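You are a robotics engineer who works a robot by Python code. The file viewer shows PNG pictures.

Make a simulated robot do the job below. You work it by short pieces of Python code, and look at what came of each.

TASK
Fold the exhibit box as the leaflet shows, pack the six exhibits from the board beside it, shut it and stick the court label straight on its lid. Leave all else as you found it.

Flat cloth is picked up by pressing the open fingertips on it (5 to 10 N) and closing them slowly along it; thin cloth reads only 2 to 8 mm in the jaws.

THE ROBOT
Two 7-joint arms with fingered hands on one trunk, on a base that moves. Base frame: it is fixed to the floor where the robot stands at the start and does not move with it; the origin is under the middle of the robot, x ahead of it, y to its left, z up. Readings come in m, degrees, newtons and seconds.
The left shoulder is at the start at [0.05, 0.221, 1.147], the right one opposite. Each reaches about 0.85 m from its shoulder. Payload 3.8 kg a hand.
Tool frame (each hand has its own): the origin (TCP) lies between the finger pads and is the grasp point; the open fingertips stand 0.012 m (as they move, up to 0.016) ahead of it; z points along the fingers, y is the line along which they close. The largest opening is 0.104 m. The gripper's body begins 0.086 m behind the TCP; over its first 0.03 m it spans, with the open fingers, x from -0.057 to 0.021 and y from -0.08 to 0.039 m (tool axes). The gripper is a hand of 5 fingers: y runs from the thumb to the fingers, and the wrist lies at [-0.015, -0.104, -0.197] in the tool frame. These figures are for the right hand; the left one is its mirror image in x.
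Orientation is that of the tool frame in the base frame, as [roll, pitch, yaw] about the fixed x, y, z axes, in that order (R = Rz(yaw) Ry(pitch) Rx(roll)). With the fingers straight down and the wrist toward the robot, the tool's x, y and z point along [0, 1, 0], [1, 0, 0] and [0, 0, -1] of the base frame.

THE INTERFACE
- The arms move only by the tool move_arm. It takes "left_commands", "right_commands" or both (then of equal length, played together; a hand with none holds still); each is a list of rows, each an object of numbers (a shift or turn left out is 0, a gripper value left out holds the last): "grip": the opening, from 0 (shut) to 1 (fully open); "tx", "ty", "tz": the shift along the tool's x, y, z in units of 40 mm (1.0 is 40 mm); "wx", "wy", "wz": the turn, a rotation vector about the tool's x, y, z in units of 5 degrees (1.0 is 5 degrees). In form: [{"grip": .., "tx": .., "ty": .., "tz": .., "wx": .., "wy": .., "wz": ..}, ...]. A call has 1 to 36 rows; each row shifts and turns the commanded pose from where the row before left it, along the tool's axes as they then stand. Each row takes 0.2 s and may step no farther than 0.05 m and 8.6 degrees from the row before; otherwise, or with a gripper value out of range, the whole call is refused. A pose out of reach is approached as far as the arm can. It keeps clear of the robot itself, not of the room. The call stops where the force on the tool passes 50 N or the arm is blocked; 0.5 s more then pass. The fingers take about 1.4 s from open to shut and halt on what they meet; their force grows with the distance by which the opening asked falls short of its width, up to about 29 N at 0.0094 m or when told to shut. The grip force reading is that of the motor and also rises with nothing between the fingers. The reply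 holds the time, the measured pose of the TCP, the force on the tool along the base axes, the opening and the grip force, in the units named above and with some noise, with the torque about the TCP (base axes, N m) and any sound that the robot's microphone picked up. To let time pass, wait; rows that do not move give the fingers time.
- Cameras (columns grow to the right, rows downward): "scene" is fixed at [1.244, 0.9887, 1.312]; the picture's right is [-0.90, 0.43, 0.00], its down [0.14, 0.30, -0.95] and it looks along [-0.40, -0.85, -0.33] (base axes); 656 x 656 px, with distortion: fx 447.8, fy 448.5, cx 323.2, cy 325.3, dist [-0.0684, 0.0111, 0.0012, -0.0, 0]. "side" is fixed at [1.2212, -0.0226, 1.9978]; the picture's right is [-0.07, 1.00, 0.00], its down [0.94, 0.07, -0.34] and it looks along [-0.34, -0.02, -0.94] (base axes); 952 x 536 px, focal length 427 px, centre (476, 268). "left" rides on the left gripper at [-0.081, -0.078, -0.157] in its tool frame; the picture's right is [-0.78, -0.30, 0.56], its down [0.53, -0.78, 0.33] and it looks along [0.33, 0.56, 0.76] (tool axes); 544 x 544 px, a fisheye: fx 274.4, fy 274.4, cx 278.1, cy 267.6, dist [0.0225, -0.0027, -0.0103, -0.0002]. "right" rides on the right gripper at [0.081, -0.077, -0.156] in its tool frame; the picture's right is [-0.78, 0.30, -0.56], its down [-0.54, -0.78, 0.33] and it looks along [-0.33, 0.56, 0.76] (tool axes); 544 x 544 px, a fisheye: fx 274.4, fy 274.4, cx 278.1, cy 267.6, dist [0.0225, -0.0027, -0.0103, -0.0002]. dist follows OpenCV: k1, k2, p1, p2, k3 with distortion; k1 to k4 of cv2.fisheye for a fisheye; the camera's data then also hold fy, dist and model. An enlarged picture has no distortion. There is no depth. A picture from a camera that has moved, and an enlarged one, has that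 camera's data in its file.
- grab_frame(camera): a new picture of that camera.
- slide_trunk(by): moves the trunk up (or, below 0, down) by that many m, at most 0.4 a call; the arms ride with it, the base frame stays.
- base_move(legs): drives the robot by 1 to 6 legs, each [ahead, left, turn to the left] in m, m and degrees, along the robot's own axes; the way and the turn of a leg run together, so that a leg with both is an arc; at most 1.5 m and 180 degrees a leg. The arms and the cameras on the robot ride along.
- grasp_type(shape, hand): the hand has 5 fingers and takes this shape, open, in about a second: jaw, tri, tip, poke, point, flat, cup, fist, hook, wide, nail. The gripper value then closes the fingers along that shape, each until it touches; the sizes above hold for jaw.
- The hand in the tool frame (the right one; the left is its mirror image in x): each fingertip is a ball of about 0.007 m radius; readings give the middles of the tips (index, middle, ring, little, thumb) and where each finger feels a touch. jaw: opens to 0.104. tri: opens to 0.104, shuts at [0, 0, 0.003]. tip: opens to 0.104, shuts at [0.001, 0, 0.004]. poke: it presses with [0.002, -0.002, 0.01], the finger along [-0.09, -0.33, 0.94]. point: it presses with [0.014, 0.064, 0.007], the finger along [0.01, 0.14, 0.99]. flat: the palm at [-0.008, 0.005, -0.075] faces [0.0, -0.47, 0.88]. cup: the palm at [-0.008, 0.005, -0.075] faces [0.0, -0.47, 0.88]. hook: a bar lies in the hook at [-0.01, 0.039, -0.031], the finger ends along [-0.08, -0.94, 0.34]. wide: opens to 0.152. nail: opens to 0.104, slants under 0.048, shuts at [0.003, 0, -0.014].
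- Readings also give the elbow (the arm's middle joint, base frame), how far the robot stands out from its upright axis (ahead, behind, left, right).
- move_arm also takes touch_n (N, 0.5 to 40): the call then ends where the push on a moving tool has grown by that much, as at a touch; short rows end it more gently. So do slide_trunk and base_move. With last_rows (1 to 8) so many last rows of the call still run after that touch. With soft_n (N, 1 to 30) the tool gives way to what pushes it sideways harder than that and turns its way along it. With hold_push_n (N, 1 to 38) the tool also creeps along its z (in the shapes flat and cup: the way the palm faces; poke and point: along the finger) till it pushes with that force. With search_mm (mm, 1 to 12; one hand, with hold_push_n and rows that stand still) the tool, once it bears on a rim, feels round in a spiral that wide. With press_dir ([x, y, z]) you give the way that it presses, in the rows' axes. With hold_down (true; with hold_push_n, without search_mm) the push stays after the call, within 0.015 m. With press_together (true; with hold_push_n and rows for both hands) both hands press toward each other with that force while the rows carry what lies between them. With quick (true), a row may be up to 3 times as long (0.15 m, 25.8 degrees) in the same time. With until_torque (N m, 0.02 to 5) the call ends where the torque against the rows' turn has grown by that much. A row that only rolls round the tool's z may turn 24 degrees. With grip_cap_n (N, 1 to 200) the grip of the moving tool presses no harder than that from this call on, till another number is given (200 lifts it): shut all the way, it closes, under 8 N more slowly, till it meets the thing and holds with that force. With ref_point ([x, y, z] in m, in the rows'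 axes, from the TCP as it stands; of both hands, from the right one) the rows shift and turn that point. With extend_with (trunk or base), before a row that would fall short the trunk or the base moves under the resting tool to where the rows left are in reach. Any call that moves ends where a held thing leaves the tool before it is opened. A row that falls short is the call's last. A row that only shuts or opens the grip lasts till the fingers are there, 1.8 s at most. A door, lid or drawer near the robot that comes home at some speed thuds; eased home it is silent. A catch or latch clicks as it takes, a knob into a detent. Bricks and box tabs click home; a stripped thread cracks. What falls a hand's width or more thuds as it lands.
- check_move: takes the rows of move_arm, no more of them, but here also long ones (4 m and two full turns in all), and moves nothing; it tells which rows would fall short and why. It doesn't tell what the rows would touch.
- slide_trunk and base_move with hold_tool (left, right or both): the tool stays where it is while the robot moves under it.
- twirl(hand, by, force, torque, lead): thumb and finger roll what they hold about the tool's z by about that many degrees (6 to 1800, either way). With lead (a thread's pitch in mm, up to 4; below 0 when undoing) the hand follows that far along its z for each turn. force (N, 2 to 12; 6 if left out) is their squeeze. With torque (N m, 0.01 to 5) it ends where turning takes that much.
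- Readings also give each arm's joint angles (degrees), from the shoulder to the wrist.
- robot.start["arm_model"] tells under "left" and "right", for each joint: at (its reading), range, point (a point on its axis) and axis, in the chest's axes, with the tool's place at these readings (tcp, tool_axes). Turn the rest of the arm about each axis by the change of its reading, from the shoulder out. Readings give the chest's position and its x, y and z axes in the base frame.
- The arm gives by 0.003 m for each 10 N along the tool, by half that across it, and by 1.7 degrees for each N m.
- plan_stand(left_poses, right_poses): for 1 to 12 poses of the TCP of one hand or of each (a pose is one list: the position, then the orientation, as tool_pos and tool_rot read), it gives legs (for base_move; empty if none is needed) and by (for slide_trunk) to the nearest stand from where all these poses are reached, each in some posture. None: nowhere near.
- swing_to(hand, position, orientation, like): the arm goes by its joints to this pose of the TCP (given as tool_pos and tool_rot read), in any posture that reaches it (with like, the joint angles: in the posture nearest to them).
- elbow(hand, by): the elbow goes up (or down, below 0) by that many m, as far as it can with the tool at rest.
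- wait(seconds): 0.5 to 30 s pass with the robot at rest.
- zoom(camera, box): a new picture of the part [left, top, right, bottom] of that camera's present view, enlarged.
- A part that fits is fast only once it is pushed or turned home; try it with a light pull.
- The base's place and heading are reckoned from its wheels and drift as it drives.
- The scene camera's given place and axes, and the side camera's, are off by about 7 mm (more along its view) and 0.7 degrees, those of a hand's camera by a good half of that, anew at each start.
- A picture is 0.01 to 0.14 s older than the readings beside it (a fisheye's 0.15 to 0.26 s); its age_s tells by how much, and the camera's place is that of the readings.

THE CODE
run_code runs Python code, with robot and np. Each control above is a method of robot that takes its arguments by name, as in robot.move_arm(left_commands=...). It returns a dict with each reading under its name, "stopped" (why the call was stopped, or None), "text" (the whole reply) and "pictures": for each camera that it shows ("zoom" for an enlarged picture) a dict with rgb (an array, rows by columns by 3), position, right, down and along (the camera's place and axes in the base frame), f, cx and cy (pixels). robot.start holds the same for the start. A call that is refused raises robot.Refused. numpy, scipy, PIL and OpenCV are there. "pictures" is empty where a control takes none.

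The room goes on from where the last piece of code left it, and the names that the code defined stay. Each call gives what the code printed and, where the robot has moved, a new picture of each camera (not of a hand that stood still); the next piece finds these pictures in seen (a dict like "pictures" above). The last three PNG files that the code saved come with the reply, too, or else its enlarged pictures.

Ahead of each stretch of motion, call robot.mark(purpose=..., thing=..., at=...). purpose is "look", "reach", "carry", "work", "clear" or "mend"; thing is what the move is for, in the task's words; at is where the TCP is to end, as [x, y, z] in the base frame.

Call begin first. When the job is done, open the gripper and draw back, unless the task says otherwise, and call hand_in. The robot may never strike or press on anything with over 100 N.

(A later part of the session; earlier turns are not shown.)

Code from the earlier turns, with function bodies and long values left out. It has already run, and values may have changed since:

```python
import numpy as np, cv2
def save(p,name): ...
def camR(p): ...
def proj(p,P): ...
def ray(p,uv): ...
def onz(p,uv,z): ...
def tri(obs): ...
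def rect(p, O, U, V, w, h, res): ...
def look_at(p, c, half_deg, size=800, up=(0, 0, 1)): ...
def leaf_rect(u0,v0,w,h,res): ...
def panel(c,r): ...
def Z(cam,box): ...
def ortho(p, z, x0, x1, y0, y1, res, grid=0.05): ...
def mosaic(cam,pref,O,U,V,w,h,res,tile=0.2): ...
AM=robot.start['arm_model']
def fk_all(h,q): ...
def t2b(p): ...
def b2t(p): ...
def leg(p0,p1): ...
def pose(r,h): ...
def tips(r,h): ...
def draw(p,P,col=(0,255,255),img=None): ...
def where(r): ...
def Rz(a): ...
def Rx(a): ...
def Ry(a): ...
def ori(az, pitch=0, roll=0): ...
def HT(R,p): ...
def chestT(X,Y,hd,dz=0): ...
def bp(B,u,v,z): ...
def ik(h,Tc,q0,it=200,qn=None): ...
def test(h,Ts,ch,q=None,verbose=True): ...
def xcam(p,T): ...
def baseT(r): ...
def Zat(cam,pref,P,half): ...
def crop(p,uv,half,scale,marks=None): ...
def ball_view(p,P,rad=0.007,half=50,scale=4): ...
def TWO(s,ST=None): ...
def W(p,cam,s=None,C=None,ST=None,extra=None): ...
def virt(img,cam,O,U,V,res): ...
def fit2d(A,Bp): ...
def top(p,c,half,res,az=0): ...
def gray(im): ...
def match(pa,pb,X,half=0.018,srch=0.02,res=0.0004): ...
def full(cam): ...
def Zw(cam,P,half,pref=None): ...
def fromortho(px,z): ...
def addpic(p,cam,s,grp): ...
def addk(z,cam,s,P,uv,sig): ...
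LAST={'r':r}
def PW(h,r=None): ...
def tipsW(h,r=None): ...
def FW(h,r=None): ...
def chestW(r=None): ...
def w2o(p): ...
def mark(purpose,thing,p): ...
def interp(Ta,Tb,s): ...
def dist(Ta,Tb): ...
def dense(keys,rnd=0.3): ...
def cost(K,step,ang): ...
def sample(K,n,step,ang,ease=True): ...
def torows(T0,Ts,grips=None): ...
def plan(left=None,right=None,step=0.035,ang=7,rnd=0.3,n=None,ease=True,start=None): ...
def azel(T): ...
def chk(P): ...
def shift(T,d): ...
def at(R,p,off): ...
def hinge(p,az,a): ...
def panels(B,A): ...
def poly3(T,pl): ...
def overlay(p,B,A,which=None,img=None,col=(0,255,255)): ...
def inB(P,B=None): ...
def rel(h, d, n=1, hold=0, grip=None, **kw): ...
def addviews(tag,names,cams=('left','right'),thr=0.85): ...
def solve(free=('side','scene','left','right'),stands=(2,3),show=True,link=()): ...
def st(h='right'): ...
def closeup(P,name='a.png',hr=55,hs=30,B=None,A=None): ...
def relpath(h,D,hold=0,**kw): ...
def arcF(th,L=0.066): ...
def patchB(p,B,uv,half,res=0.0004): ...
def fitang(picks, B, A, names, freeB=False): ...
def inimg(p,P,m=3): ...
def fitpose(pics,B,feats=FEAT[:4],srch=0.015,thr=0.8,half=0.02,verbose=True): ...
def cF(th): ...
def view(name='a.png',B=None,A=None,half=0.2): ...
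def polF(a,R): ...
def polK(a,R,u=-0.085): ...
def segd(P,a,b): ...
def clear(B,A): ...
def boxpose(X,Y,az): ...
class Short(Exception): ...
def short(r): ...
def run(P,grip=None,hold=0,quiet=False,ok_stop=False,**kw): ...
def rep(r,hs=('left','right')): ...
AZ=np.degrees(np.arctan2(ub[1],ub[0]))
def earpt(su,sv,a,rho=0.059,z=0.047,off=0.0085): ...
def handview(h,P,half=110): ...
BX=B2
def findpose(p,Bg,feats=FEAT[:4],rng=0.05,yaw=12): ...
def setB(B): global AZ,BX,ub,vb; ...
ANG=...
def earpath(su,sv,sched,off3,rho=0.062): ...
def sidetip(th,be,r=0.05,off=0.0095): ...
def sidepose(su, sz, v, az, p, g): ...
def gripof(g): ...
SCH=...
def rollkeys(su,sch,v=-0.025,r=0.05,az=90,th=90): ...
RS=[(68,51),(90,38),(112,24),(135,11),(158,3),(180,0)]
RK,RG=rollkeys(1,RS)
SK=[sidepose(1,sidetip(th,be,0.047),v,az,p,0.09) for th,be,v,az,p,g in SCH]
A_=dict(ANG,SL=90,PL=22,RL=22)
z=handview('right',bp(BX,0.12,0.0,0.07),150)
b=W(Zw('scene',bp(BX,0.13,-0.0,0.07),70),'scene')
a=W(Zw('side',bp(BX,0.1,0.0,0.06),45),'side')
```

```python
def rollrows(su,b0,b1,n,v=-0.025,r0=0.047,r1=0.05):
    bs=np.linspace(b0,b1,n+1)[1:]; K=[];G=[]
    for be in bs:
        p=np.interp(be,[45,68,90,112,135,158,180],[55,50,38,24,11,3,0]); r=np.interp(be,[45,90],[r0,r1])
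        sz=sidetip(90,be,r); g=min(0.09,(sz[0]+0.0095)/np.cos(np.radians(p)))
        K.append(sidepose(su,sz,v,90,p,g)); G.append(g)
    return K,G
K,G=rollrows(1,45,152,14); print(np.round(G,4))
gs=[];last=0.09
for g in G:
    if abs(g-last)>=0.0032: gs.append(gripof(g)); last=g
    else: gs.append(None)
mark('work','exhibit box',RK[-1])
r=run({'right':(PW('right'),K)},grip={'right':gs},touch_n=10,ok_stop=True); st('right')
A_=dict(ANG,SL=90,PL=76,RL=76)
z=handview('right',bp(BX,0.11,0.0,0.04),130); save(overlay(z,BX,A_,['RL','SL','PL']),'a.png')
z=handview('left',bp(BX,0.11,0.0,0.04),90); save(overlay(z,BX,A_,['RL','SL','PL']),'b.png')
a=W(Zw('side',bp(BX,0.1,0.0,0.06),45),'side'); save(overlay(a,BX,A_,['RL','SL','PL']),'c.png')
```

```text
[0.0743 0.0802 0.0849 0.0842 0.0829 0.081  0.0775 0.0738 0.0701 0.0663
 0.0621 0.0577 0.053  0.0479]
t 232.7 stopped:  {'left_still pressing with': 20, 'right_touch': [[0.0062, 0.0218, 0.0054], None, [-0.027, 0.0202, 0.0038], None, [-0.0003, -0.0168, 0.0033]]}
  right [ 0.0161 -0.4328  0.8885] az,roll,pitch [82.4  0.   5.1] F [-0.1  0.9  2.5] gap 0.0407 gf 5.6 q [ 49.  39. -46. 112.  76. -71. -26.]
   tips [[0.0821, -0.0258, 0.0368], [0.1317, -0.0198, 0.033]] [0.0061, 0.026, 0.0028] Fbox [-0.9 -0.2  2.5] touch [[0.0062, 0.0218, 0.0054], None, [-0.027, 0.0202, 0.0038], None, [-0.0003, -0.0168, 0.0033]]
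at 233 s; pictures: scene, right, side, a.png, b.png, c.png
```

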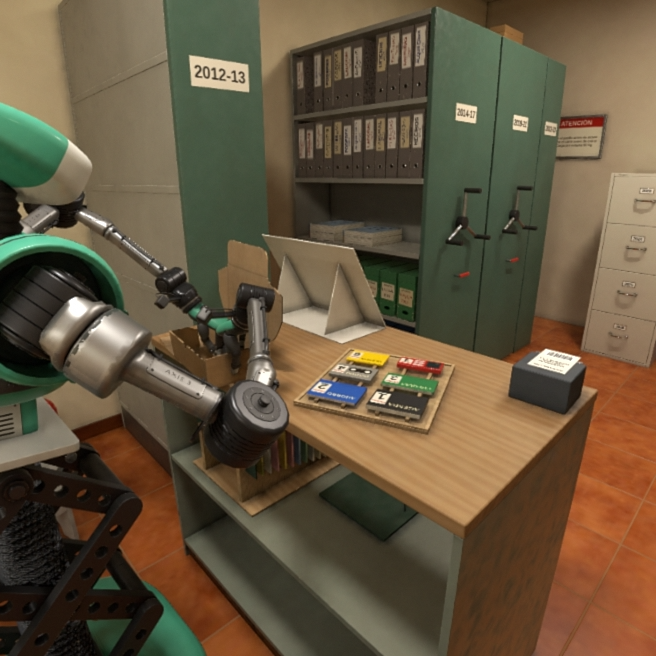

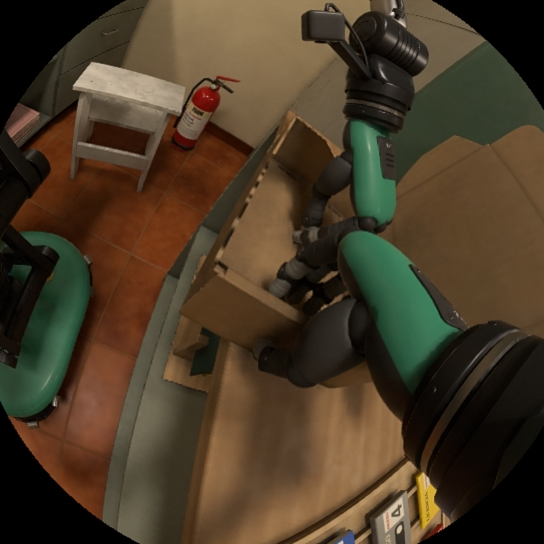

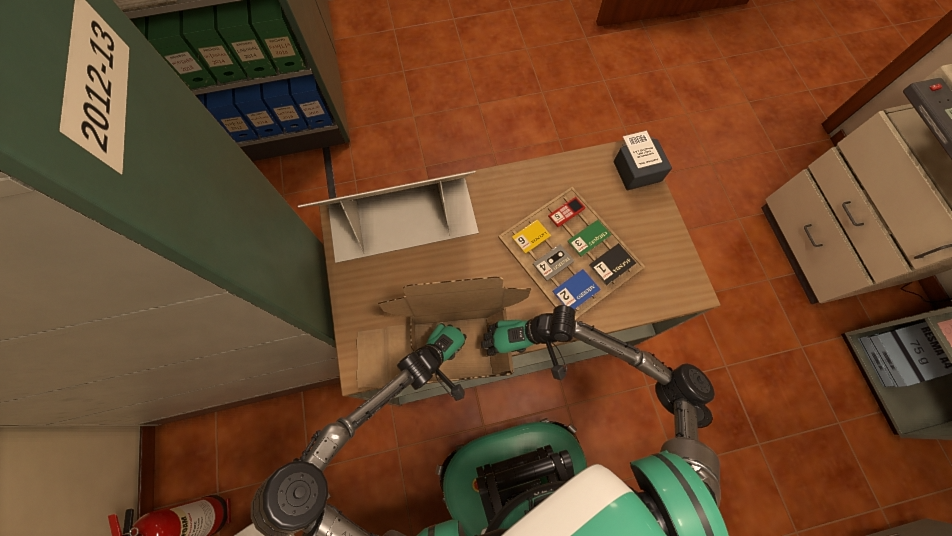

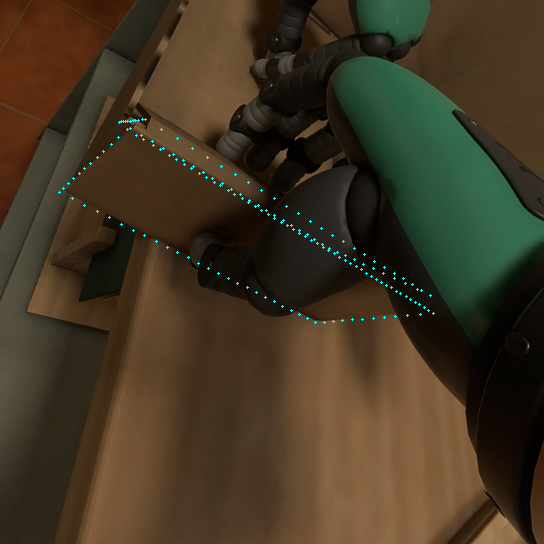

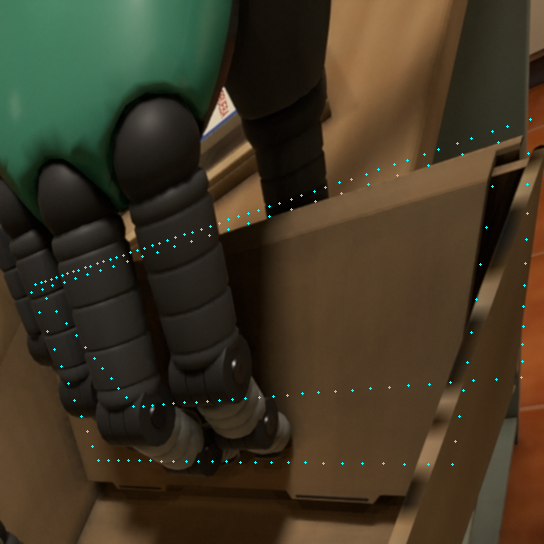

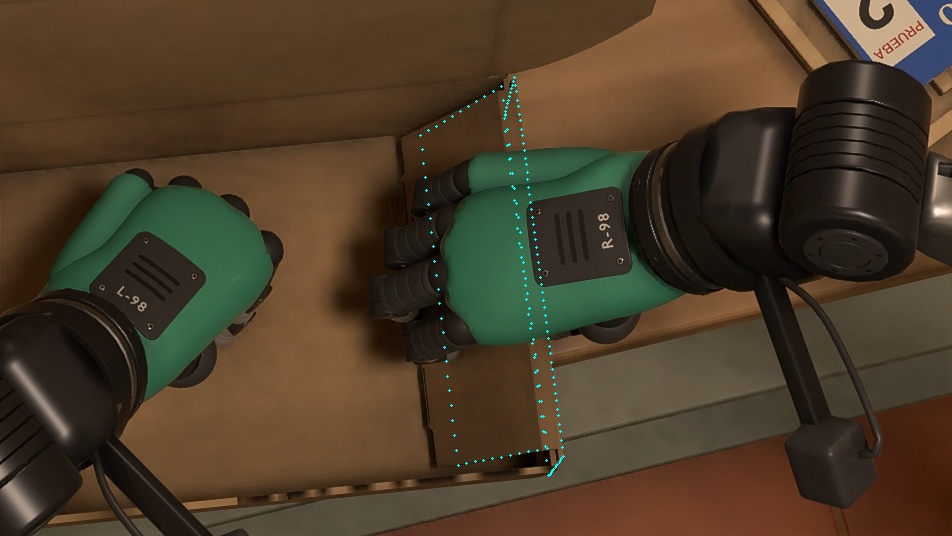

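```python
def pinchrows(su,g0,z0,p0,s_th,v=-0.025,n=6,z1=0.026):
    K=[];G=[]
    for f in np.linspace(0,1,n+1)[1:]:
        g=g0+(0.022-g0)*f; p=p0*(1-f); z=z0+(z1-z0)*f
        K.append(sidepose(su,(s_th+g*np.cos(np.radians(p)),z),v,90,p,g)); G.append(g)
    return K,G
K,G=pinchrows(1,0.0497,0.0368,5,-0.008)
gs=[gripof(g) for g in np.linspace(0.043,0.015,6)]
r=run({'right':(PW('right'),K)},grip={'right':gs},hold=3); st('right'); print([l for l in r['text'].split('\n') if 'sound' in l or 'click' in l])
A_=dict(ANG,SL=90,PL=90,RL=90)
z=handview('left',bp(BX,0.11,0.0,0.03),90); save(z['rgb'],'b.png')
a=W(Zw('side',bp(BX,0.1,0.0,0.06),45),'side'); save(overlay(a,BX,A_,['RL','SL','PL']),'c.png')
```

```text
t 235.3 stopped:  {'left_mean force': [-1.88, 1.13, 20.24], 'left_still pressing with': 20, 'right_mean force': [0.35, -5.86, 8.31], 'right_touch': [[0.0058, 0.0161, 0.0047], [-0.0114, 0.0156, 0.0038], [-0.0269, 0.0146, 0.0023], None, [0.0001, -0.0084, 0.0011]]}
  right [ 0.0149 -0.4434  0.8846] az,roll,pitch [82.7  0.   0.8] F [1.4 5.9 8.8] gap 0.0254 gf 24.2 q [ 51.  38. -48. 112.  75. -75. -25.]
   tips [[0.0989, -0.0256, 0.031], [0.1312, -0.0187, 0.0325]] [0.0059, 0.0199, 0.0027] Fbox [-6.1  0.6  8.8] touch [[0.0058, 0.0161, 0.0047], [-0.0114, 0.0156, 0.0038], [-0.0269, 0.0146, 0.0023], None, [0.0001, -0.0084, 0.0011]]
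[]
at 235 s; pictures: scene, right, side, b.png, c.png
```

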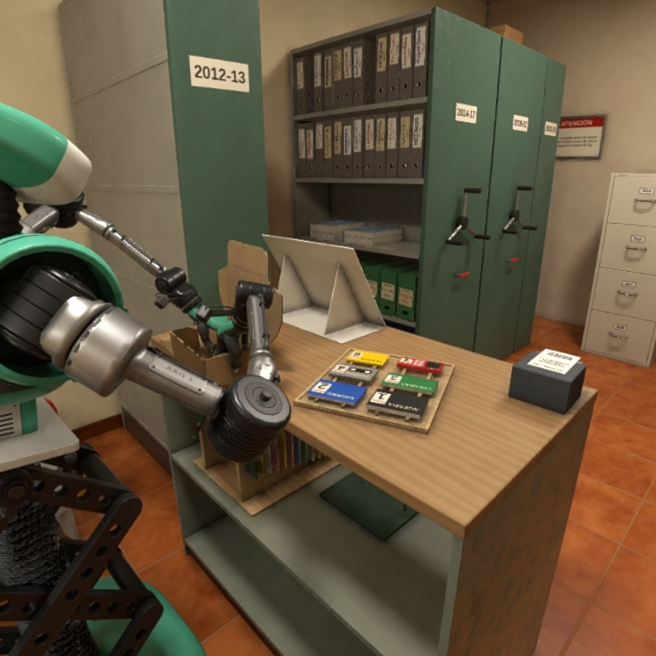

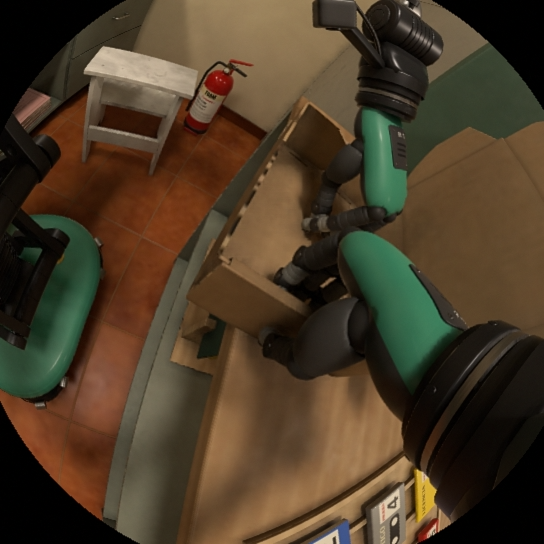

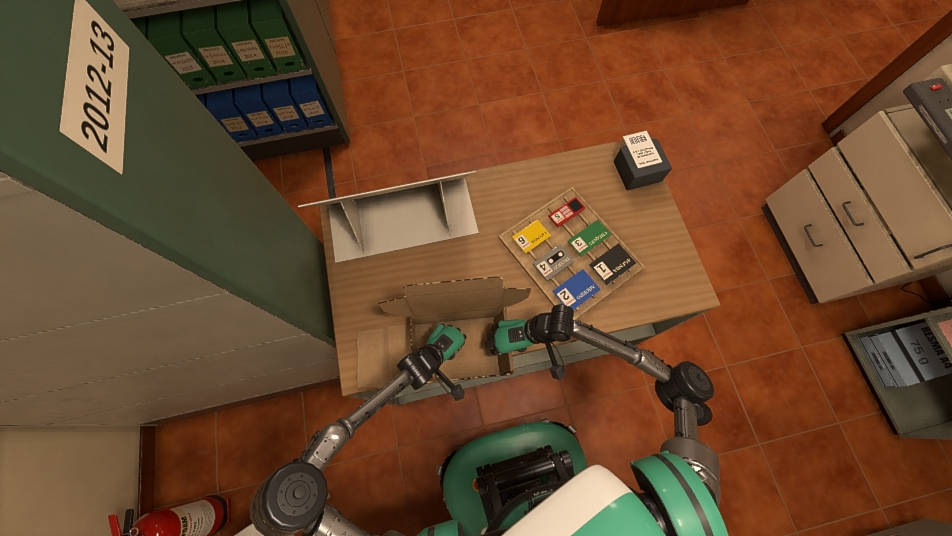

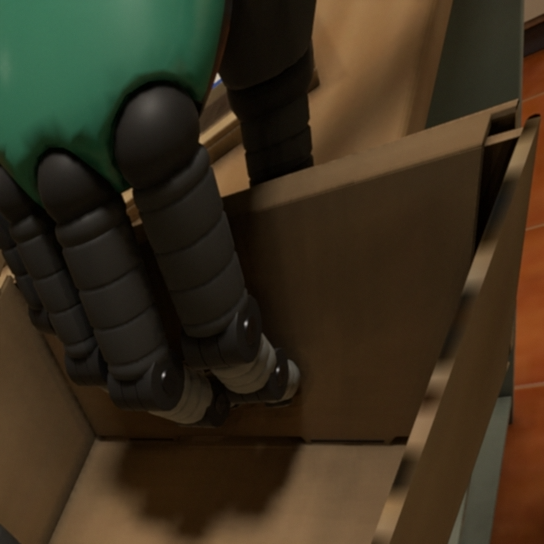

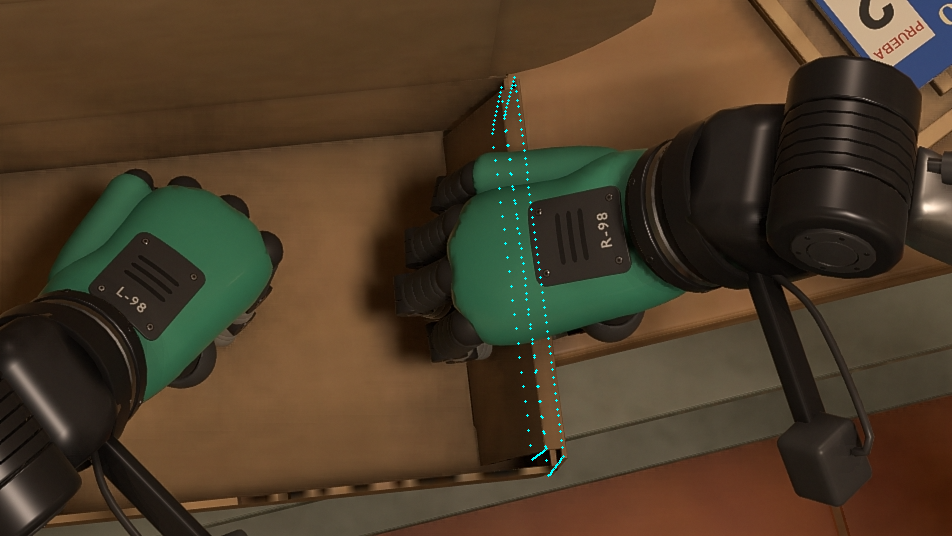

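```python
def relrows(h,T0,T1,n):
    return torows(T0,[interp(T0,T1,(i+1)/n) for i in range(n)],None)
T0=PW('right'); d=BX[:3,:3]@np.array([-0.002,0,0.008])
T1=HT(ori(AZ+90.2,0.8+9,0),T0[:3,3]+d)
rows=relrows('right',T0,T1,4); rows[0]['grip']=0.0
r=robot.move_arm(right_commands=rows+[dict(tx=0.0)]*3); LAST['r']=r; rep(r,['right']); st('right')
z=handview('left',bp(BX,0.11,0.0,0.03),90); save(z['rgb'],'b.png')
a=W(Zw('side',bp(BX,0.1,0.0,0.06),45),'side'); save(overlay(a,BX,A_,['RL','SL','PL']),'c.png')
```

```text
t 236.9 stopped:  {'left_mean force': [-0.53, -1.08, 20.46], 'left_still pressing with': 20, 'right_mean force': [1.15, 4.12, 0.05], 'right_touch': [[0.0085, 0.0064, 0.0022], [-0.0114, 0.0063, 0.001], [-0.0273, 0.0065, -0.0019], [-0.0424, 0.0088, -0.0133], [0.0012, -0.0035, 0.002]]}
  right [ 0.0164 -0.4474  0.8844] az,roll,pitch [82.5  0.2  8.4] F [-1.2 -3.9 -0.7] gap 0.0127 gf 28.6 q [ 46.  42. -43. 113.  80. -68. -30.]
   tips [[0.113, -0.0268, 0.0313], [0.1301, -0.0182, 0.0304]] [0.0092, 0.0093, 0.0033] Fbox [ 4.1 -0.6 -0.7] touch [[0.0085, 0.0064, 0.0022], [-0.0114, 0.0063, 0.001], [-0.0273, 0.0065, -0.0019], [-0.0424, 0.0088, -0.0133], [0.0012, -0.0035, 0.002]]
at 237 s; pictures: scene, right, side, b.png, c.png
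```

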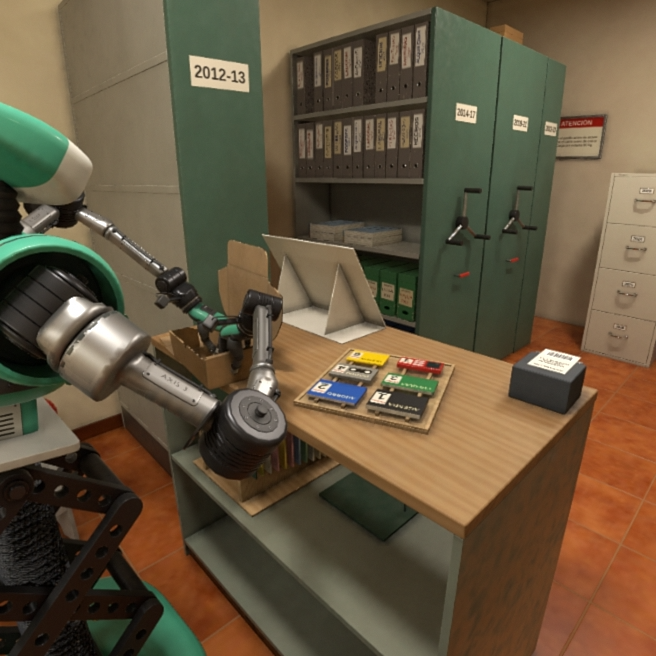

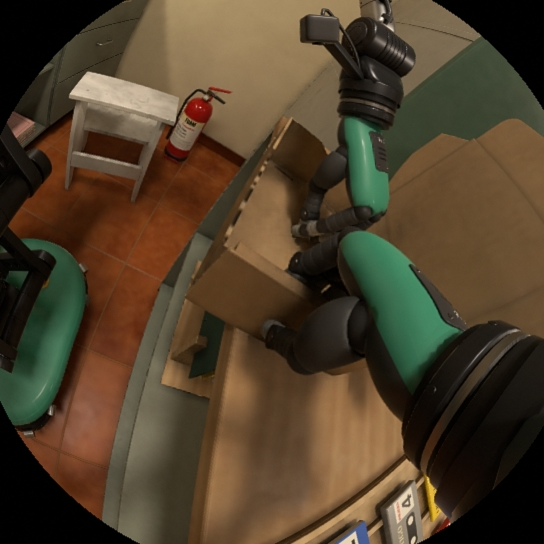

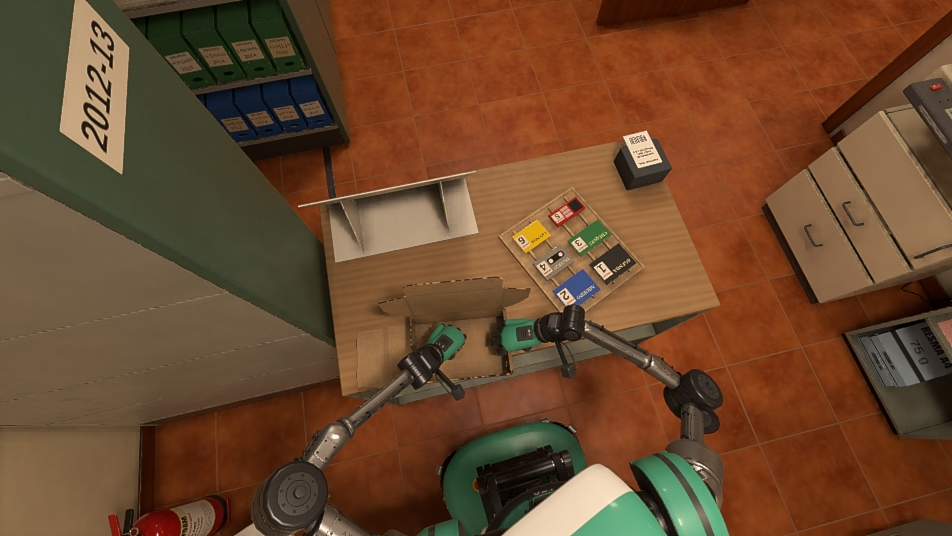

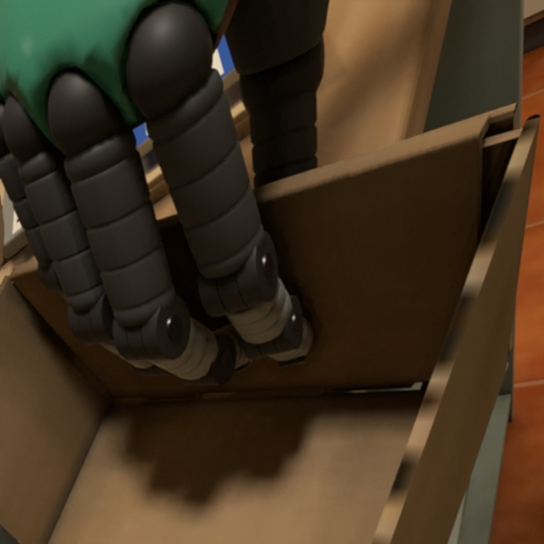

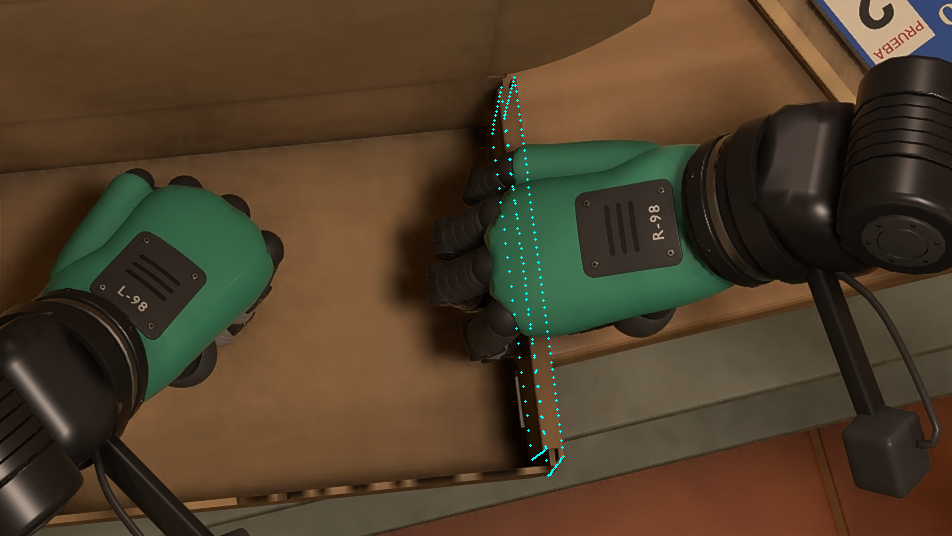

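```python
print(r['text'])
z=handview('left',bp(BX,0.117,-0.04,0.0),36); save(np.clip(z['rgb']*1.8,0,255).astype(np.uint8),'a.png')
z=handview('left',bp(BX,0.117,0.04,0.0),36); save(np.clip(z['rgb']*2.2,0,255).astype(np.uint8),'b.png')
z=handview('right',bp(BX,0.12,-0.07,0.04),60); save(z['rgb'],'c.png')
```

```text
time_s: 236.9
left_tool_pos: [1.0004, -0.1058, 0.8628]
left_tool_rot: [179.5, -0.2, -125.6]
left_force: [-1.4, 0.1, 21.0]
left_mean force: [-0.53, -1.08, 20.46]
left_still pressing with: 20
left_ft_torque: [0.04, -0.05, 0.05]
left_finger_gap: 0.0
left_gripper_force: 29.0
left_shape: jaw
left_fingertips: [[-0.0061, -0.0008, 0.0028], [0.012, 0.0007, 0.0018], [0.0272, 0.004, 0.0002], [0.0434, 0.0044, -0.0123], [0.0029, 0.0011, 0.0]]
left_joint angles: [-49.6, 139.7, 36.0, 114.4, 88.3, -15.8, 18.5]
left_elbow: [1.292, -0.3339, 1.2516]
right_tool_pos: [1.001, 0.0355, 0.8844]
right_tool_rot: [171.6, -0.2, 6.1]
right_force: [0.2, 4.1, -0.7]
right_mean force: [1.15, 4.12, 0.05]
right_ft_torque: [0.09, 0.04, 0.02]
right_finger_gap: 0.0127
right_gripper_force: 28.6
right_shape: jaw
right_fingertips: [[0.0092, 0.0093, 0.0033], [-0.011, 0.0106, 0.0012], [-0.0272, 0.0133, -0.0021], [-0.0422, 0.0131, -0.0123], [0.0006, -0.0077, 0.0017]]
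right_touch: [[0.0085, 0.0064, 0.0022], [-0.0114, 0.0063, 0.001], [-0.0273, 0.0065, -0.0019], [-0.0424, 0.0088, -0.0133], [0.0012, -0.0035, 0.002]]
right_joint angles: [45.8, 41.8, -43.4, 113.2, 79.8, -68.1, -29.8]
right_elbow: [1.1197, 0.4448, 0.9775]
right joints allow a turn about the tool's z of: [110.0, -160.0]
trunk travel left (down, up): [-0.226, 0.231]
robot x, y, heading: [1.433, 0.1213, -163.6]
stands out: [0.541, 0.37, 0.474, 0.479]
chest position: [1.4227, 0.1171, 1.153]
chest axes: [[-0.9499, -0.28, -0.1387], [0.2827, -0.9592, 0.0008], [-0.1333, -0.0385, 0.9903]]
at 237 s; pictures: a.png, b.png, c.png
```

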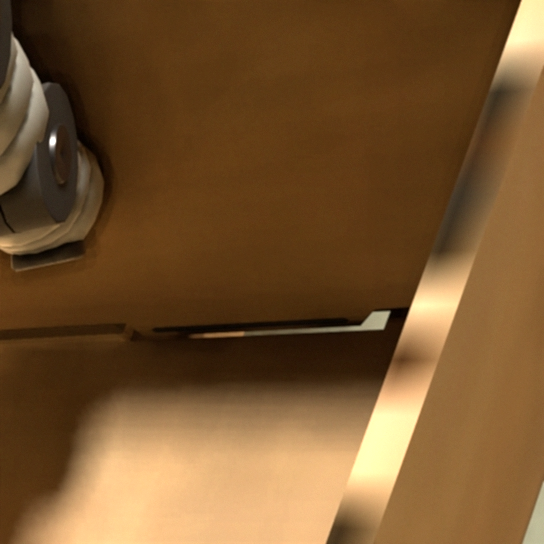

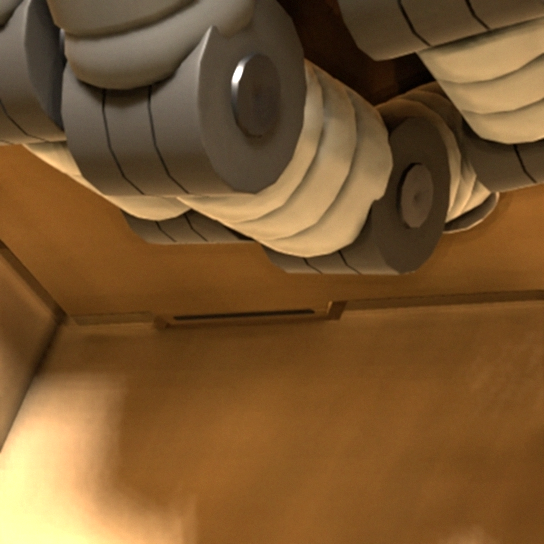

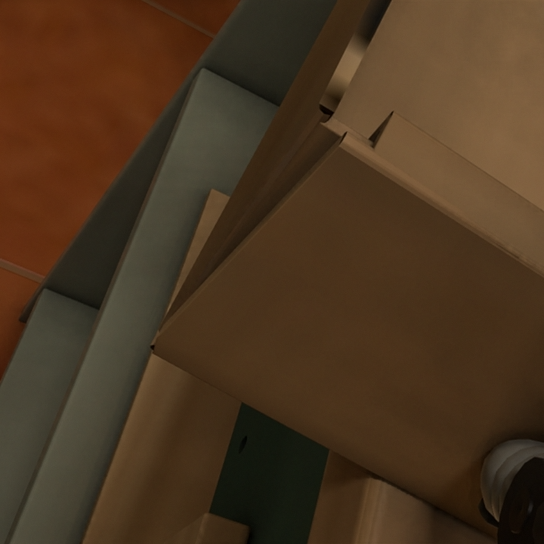

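```python
T0=PW('right'); d=BX[:3,:3]@np.array([0.0015,0,-0.003])
T1=HT(ori(AZ+90.0,-4,0),T0[:3,3]+d)
r=robot.move_arm(right_commands=relrows('right',T0,T1,4)+[dict(tx=0.0)]*2); LAST['r']=r; rep(r,['right']); st('right')
z=handview('left',bp(BX,0.117,-0.04,0.0),36); save(np.clip(z['rgb']*1.8,0,255).astype(np.uint8),'a.png')
z=handview('left',bp(BX,0.117,0.04,0.0),36); save(np.clip(z['rgb']*2.2,0,255).astype(np.uint8),'b.png')
z=handview('right',bp(BX,0.12,-0.07,0.04),60); save(z['rgb'],'c.png')
```

```text
t 238.4 stopped:  {'left_mean force': [-0.82, 0.25, 20.65], 'left_still pressing with': 20, 'right_mean force': [1.38, 1.61, -0.17], 'right_touch': [[0.0041, 0.0063, 0.0024], [-0.0116, 0.0055, 0.0019], [-0.027, 0.0058, -0.0017], None, [-0.0011, -0.0044, 0.002]]}
  right [ 0.0147 -0.4447  0.8855] az,roll,pitch [82.5 -0.2 -3.5] F [-2.4 -1.1  0.9] gap 0.0086 gf 29.5 q [ 54.  37. -50. 111.  73. -79. -22.]
   tips [[0.1106, -0.0238, 0.0307], [0.1292, -0.0186, 0.0326]] [0.0042, 0.0099, 0.003] Fbox [ 1.4 -2.3  0.9] touch [[0.0041, 0.0063, 0.0024], [-0.0116, 0.0055, 0.0019], [-0.027, 0.0058, -0.0017], None, [-0.0011, -0.0044, 0.002]]
at 238 s; pictures: scene, right, side, a.png, b.png, c.png
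```

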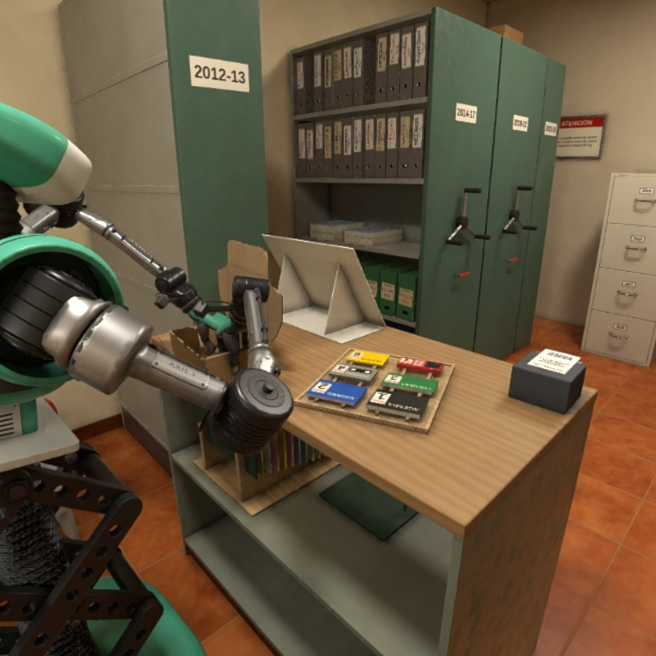

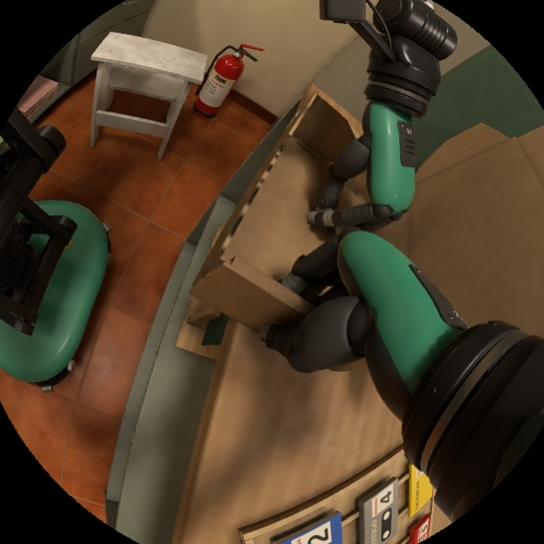

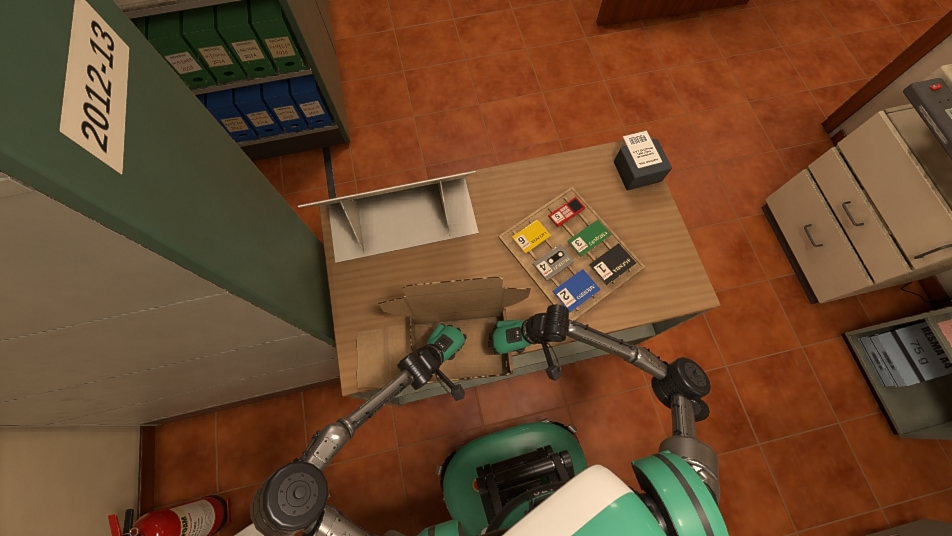

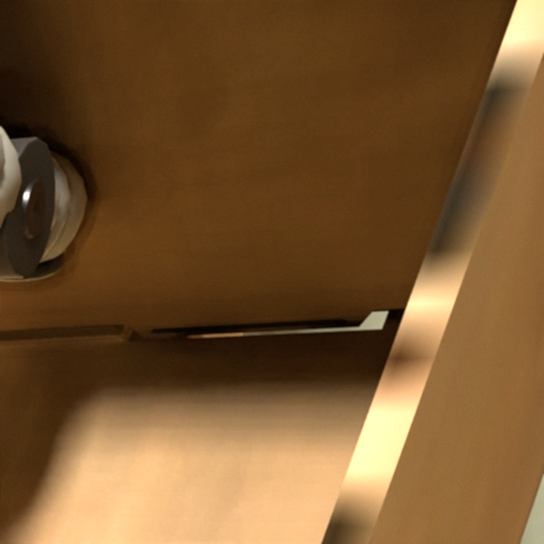

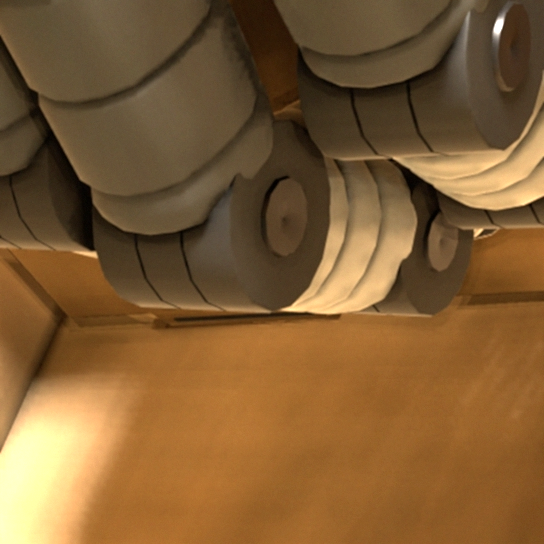

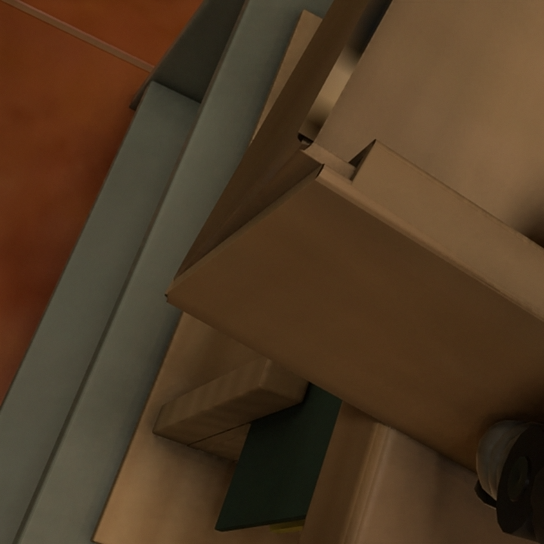

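```python
print([l for l in r['text'].split('\n') if not l.startswith(('left_','right_','chest','robot x','stands','trunk'))])
r=robot.move_arm(right_commands=[dict(grip=0.17,ty=0.02),dict(tx=0.0),dict(tx=0.0),dict(tx=0.0)]); LAST['r']=r; rep(r,['right']); st('right')
print([l for l in r['text'].split('\n') if not l.startswith(('left_','right_','chest','robot x','stands','trunk'))])
z=handview('left',bp(BX,0.117,-0.04,0.0),36); save(np.clip(z['rgb']*1.8,0,255).astype(np.uint8),'a.png')
z=handview('left',bp(BX,0.117,0.0,0.03),90); save(np.clip(z['rgb']*1.5,0,255).astype(np.uint8),'b.png')
z=handview('right',bp(BX,0.12,-0.07,0.04),60); save(z['rgb'],'c.png')
```

```text
['time_s: 238.4', "right joints allow a turn about the tool's z of: [170.0, -160.0]"]
t 240.2 stopped:  {'left_mean force': [-0.76, 0.23, 20.83], 'left_still pressing with': 20, 'right_mean force': [-0.12, -0.05, 0.0], 'heard': 'click, click'}
  right [ 0.0154 -0.4446  0.8848] az,roll,pitch [82.4  0.  -3.7] F [-0.4  0.8  1. ] gap 0.0171 gf 0.1 q [ 54.  37. -50. 111.  73. -79. -22.]
   tips [[0.104, -0.0254, 0.0281], [0.1372, -0.0194, 0.0316]] [0.0065, 0.0163, 0.0044] Fbox [-0.8 -0.5  1. ] touch None
['time_s: 240.2', "right joints allow a turn about the tool's z of: [170.0, -160.0]", 'heard: click, click']
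at 240 s; pictures: scene, right, side, a.png, b.png, c.png
```

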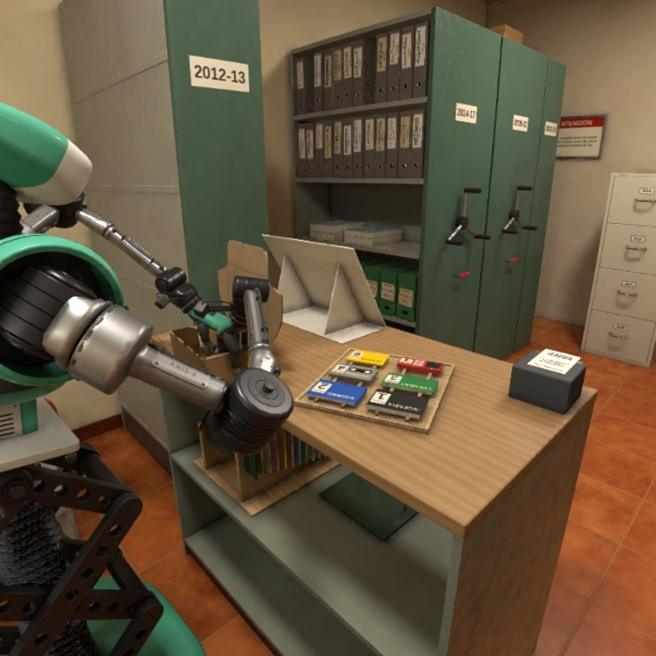

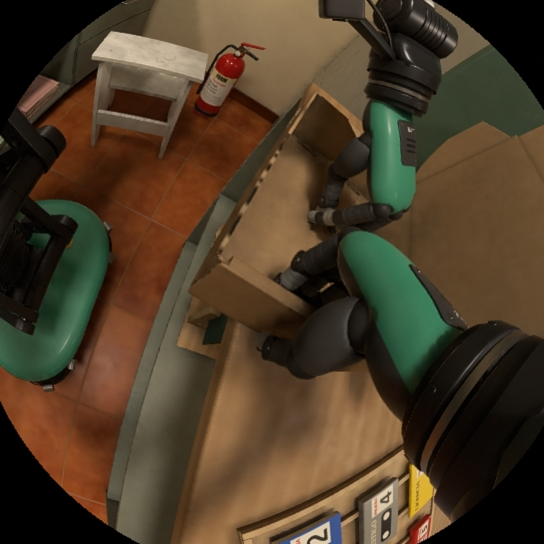

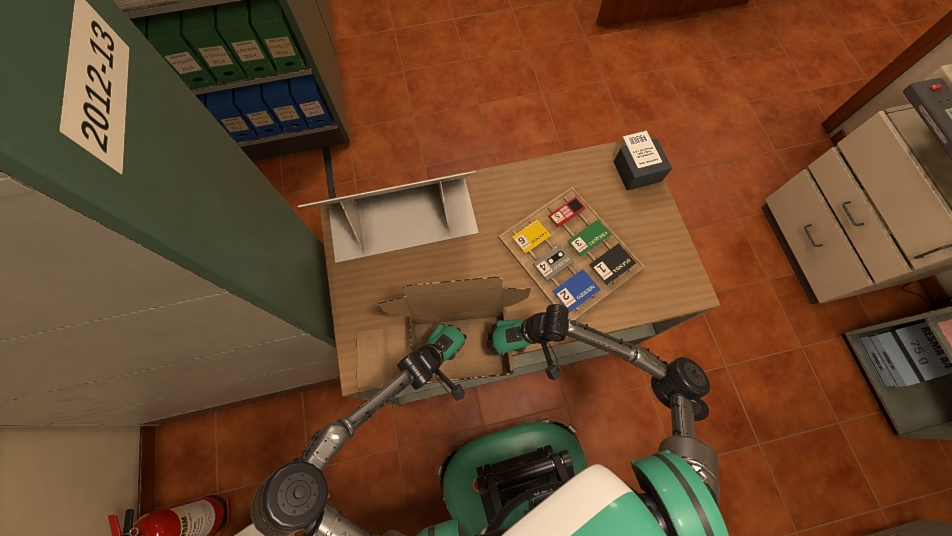

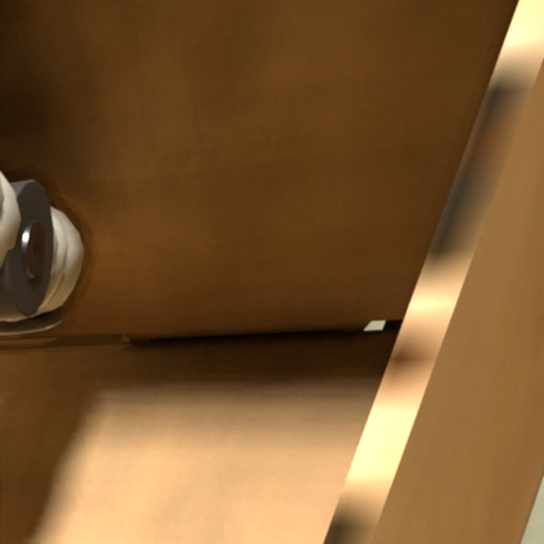

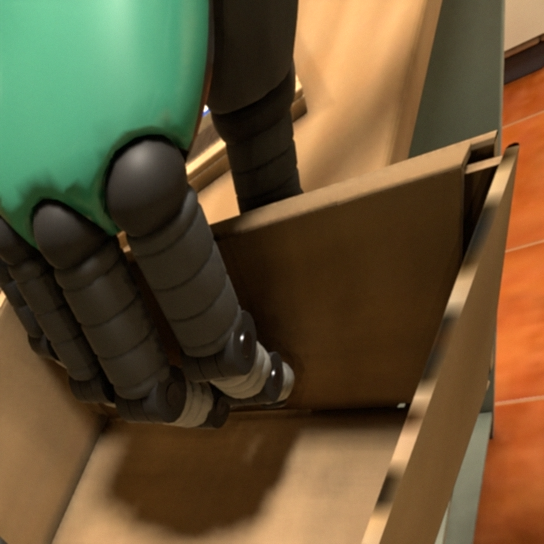

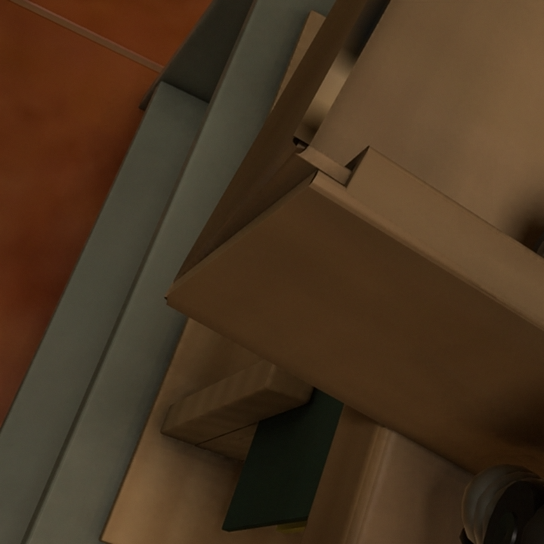

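```python
ANG.update(SL=90,PL=90,RL=90,F=86)
BOLD=BX.copy(); AZOLD=AZ
BN=boxpose(0.05,-0.365,8.0) 
print(np.round(BN,3),np.round(BOLD,3))
```

```text
[[ 0.99  -0.139  0.     0.05 ]
 [ 0.139  0.99   0.    -0.365]
 [ 0.     0.     1.     0.851]
 [ 0.     0.     0.     1.   ]] [[-0.131  0.991  0.     0.05 ]
 [-0.991 -0.131  0.    -0.328]
 [ 0.     0.     1.     0.851]
 [ 0.     0.     0.     1.   ]]
at 240 s; pictures: none, as the robot has not moved
```

```python
BN=boxpose(0.05,-0.365,-82.0)
TR=PW('right'); TL=PW('left'); TRn=BN@np.linalg.inv(BOLD)@TR
Lu=HT(ori(AZOLD-48,3,0),bp(BOLD,-0.03,-0.005,0.115))
setB(BN)
SKl=[sidepose(-1,sidetip(th,be,0.047),v,az,p,0.09) for th,be,v,az,p,g in SCH]
S0l=sidepose(-1,(-0.126,-0.02),-0.066,55,75,0.09); Sml=sidepose(-1,(-0.165,-0.02),-0.098,55,73,0.09)
Sbl=sidepose(-1,(-0.06,0.125),-0.06,60,22,0.09); Sal=sidepose(-1,(-0.165,0.045),-0.108,58,52,0.09)
Kl,Gl=rollrows(-1,45,160,6)
setB(BOLD)
chk(plan(left=[Lu,Sbl,Sal,Sml,S0l]+SKl[1:]+Kl)); chk(plan(right=[TRn]))
_=test('left',[Lu,Sbl,Sal,Sml,S0l]+SKl[1:]+Kl,chestW(),np.array(LAST['r']['left_joint angles']))
print(AM['left']['range'])
```

```text
left: every row is in reach
left fingertips at the last pose, as now bent (base frame): [[1.054, -0.152, 0.872], [1.037, -0.156, 0.872], [1.022, -0.159, 0.875], [1.007, -0.165, 0.887], [1.045, -0.153, 0.875]]
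right: every row is in reach
right fingertips at the last pose, as now bent (base frame): [[0.972, 0.053, 0.879], [0.956, 0.047, 0.88], [0.942, 0.04, 0.883], [0.928, 0.032, 0.896], [0.955, 0.081, 0.882]]
l err 0.0000 [-38. 131.  41. 116. 121. -28. -16.] marg 16 el [-0.23  0.01  1.27] wr [-0.   -0.19  1.16]
l err 0.0000 [ -7.  38.  33. 132.  93. -80. -38.] marg 12 el [-0.43 -0.01  0.93] wr [-0.15 -0.01  1.11]
l err 0.0000 [-19.  18.  44. 105. 120. -87. -85.] marg 28 el [-0.5 -0.1  0.9] wr [-0.24  0.11  0.9 ]
l err 0.0000 [ -10.   15.   35.   77.  133.  -95. -108.] marg 20 el [-0.45 -0.12  0.88] wr [-0.23  0.09  0.75]
l err 0.0000 [  -6.   12.   30.   77.  131.  -91. -109.] marg 24 el [-0.43 -0.13  0.87] wr [-0.19  0.06  0.74]
l err 0.0000 [ -9.  16.  32.  95. 127. -85. -94.] marg 30 el [-0.45 -0.11  0.88] wr [-0.18  0.07  0.84]
l err 0.0000 [ -6.  23.  27. 106. 123. -82. -79.] marg 33 el [-0.43 -0.08  0.89] wr [-0.13  0.05  0.93]
l err 0.0000 [  7.  32.  12. 100. 125. -83. -76.] marg 32 el [-0.37 -0.04  0.9 ] wr [-0.05  0.02  0.96]
l err 0.0000 [ 17.  33.   0.  95. 124. -82. -77.] marg 33 el [-0.33 -0.04  0.91] wr [-0.   -0.02  0.96]
l err 0.0000 [ 18.  35.  -3.  98. 121. -79. -75.] marg 36 el [-0.32 -0.03  0.92] wr [ 0.   -0.04  0.97]
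l err 0.0000 [ 20.  40.  -8. 101. 116. -75. -71.] marg 40 el [-0.32 -0.02  0.93] wr [ 0.   -0.05  1.  ]
l err 0.0000 [ 26.  47. -16. 104. 110. -72. -64.] marg 40 el [-0.31  0.01  0.96] wr [ 0.01 -0.08  1.03]
l err 0.0000 [ 34.  51. -24. 107. 103. -72. -56.] marg 37 el [-0.29  0.02  0.98] wr [ 0.01 -0.1   1.06]
l err 0.0000 [ 40.  52. -31. 108.  96. -75. -50.] marg 36 el [-0.27  0.02  1.  ] wr [ 0.01 -0.13  1.07]
l err 0.0000 [ 44.  52. -36. 109.  91. -77. -46.] marg 35 el [-0.26  0.02  1.  ] wr [ 0.01 -0.14  1.08]
[[-66.0, 170.0], [-23.0, 147.0], [-147.0, 147.0], [2.0, 144.0], [-164.0, 164.0], [-115.0, 115.0], [-172.0, 172.0]]
at 240 s; pictures: scene, side
```

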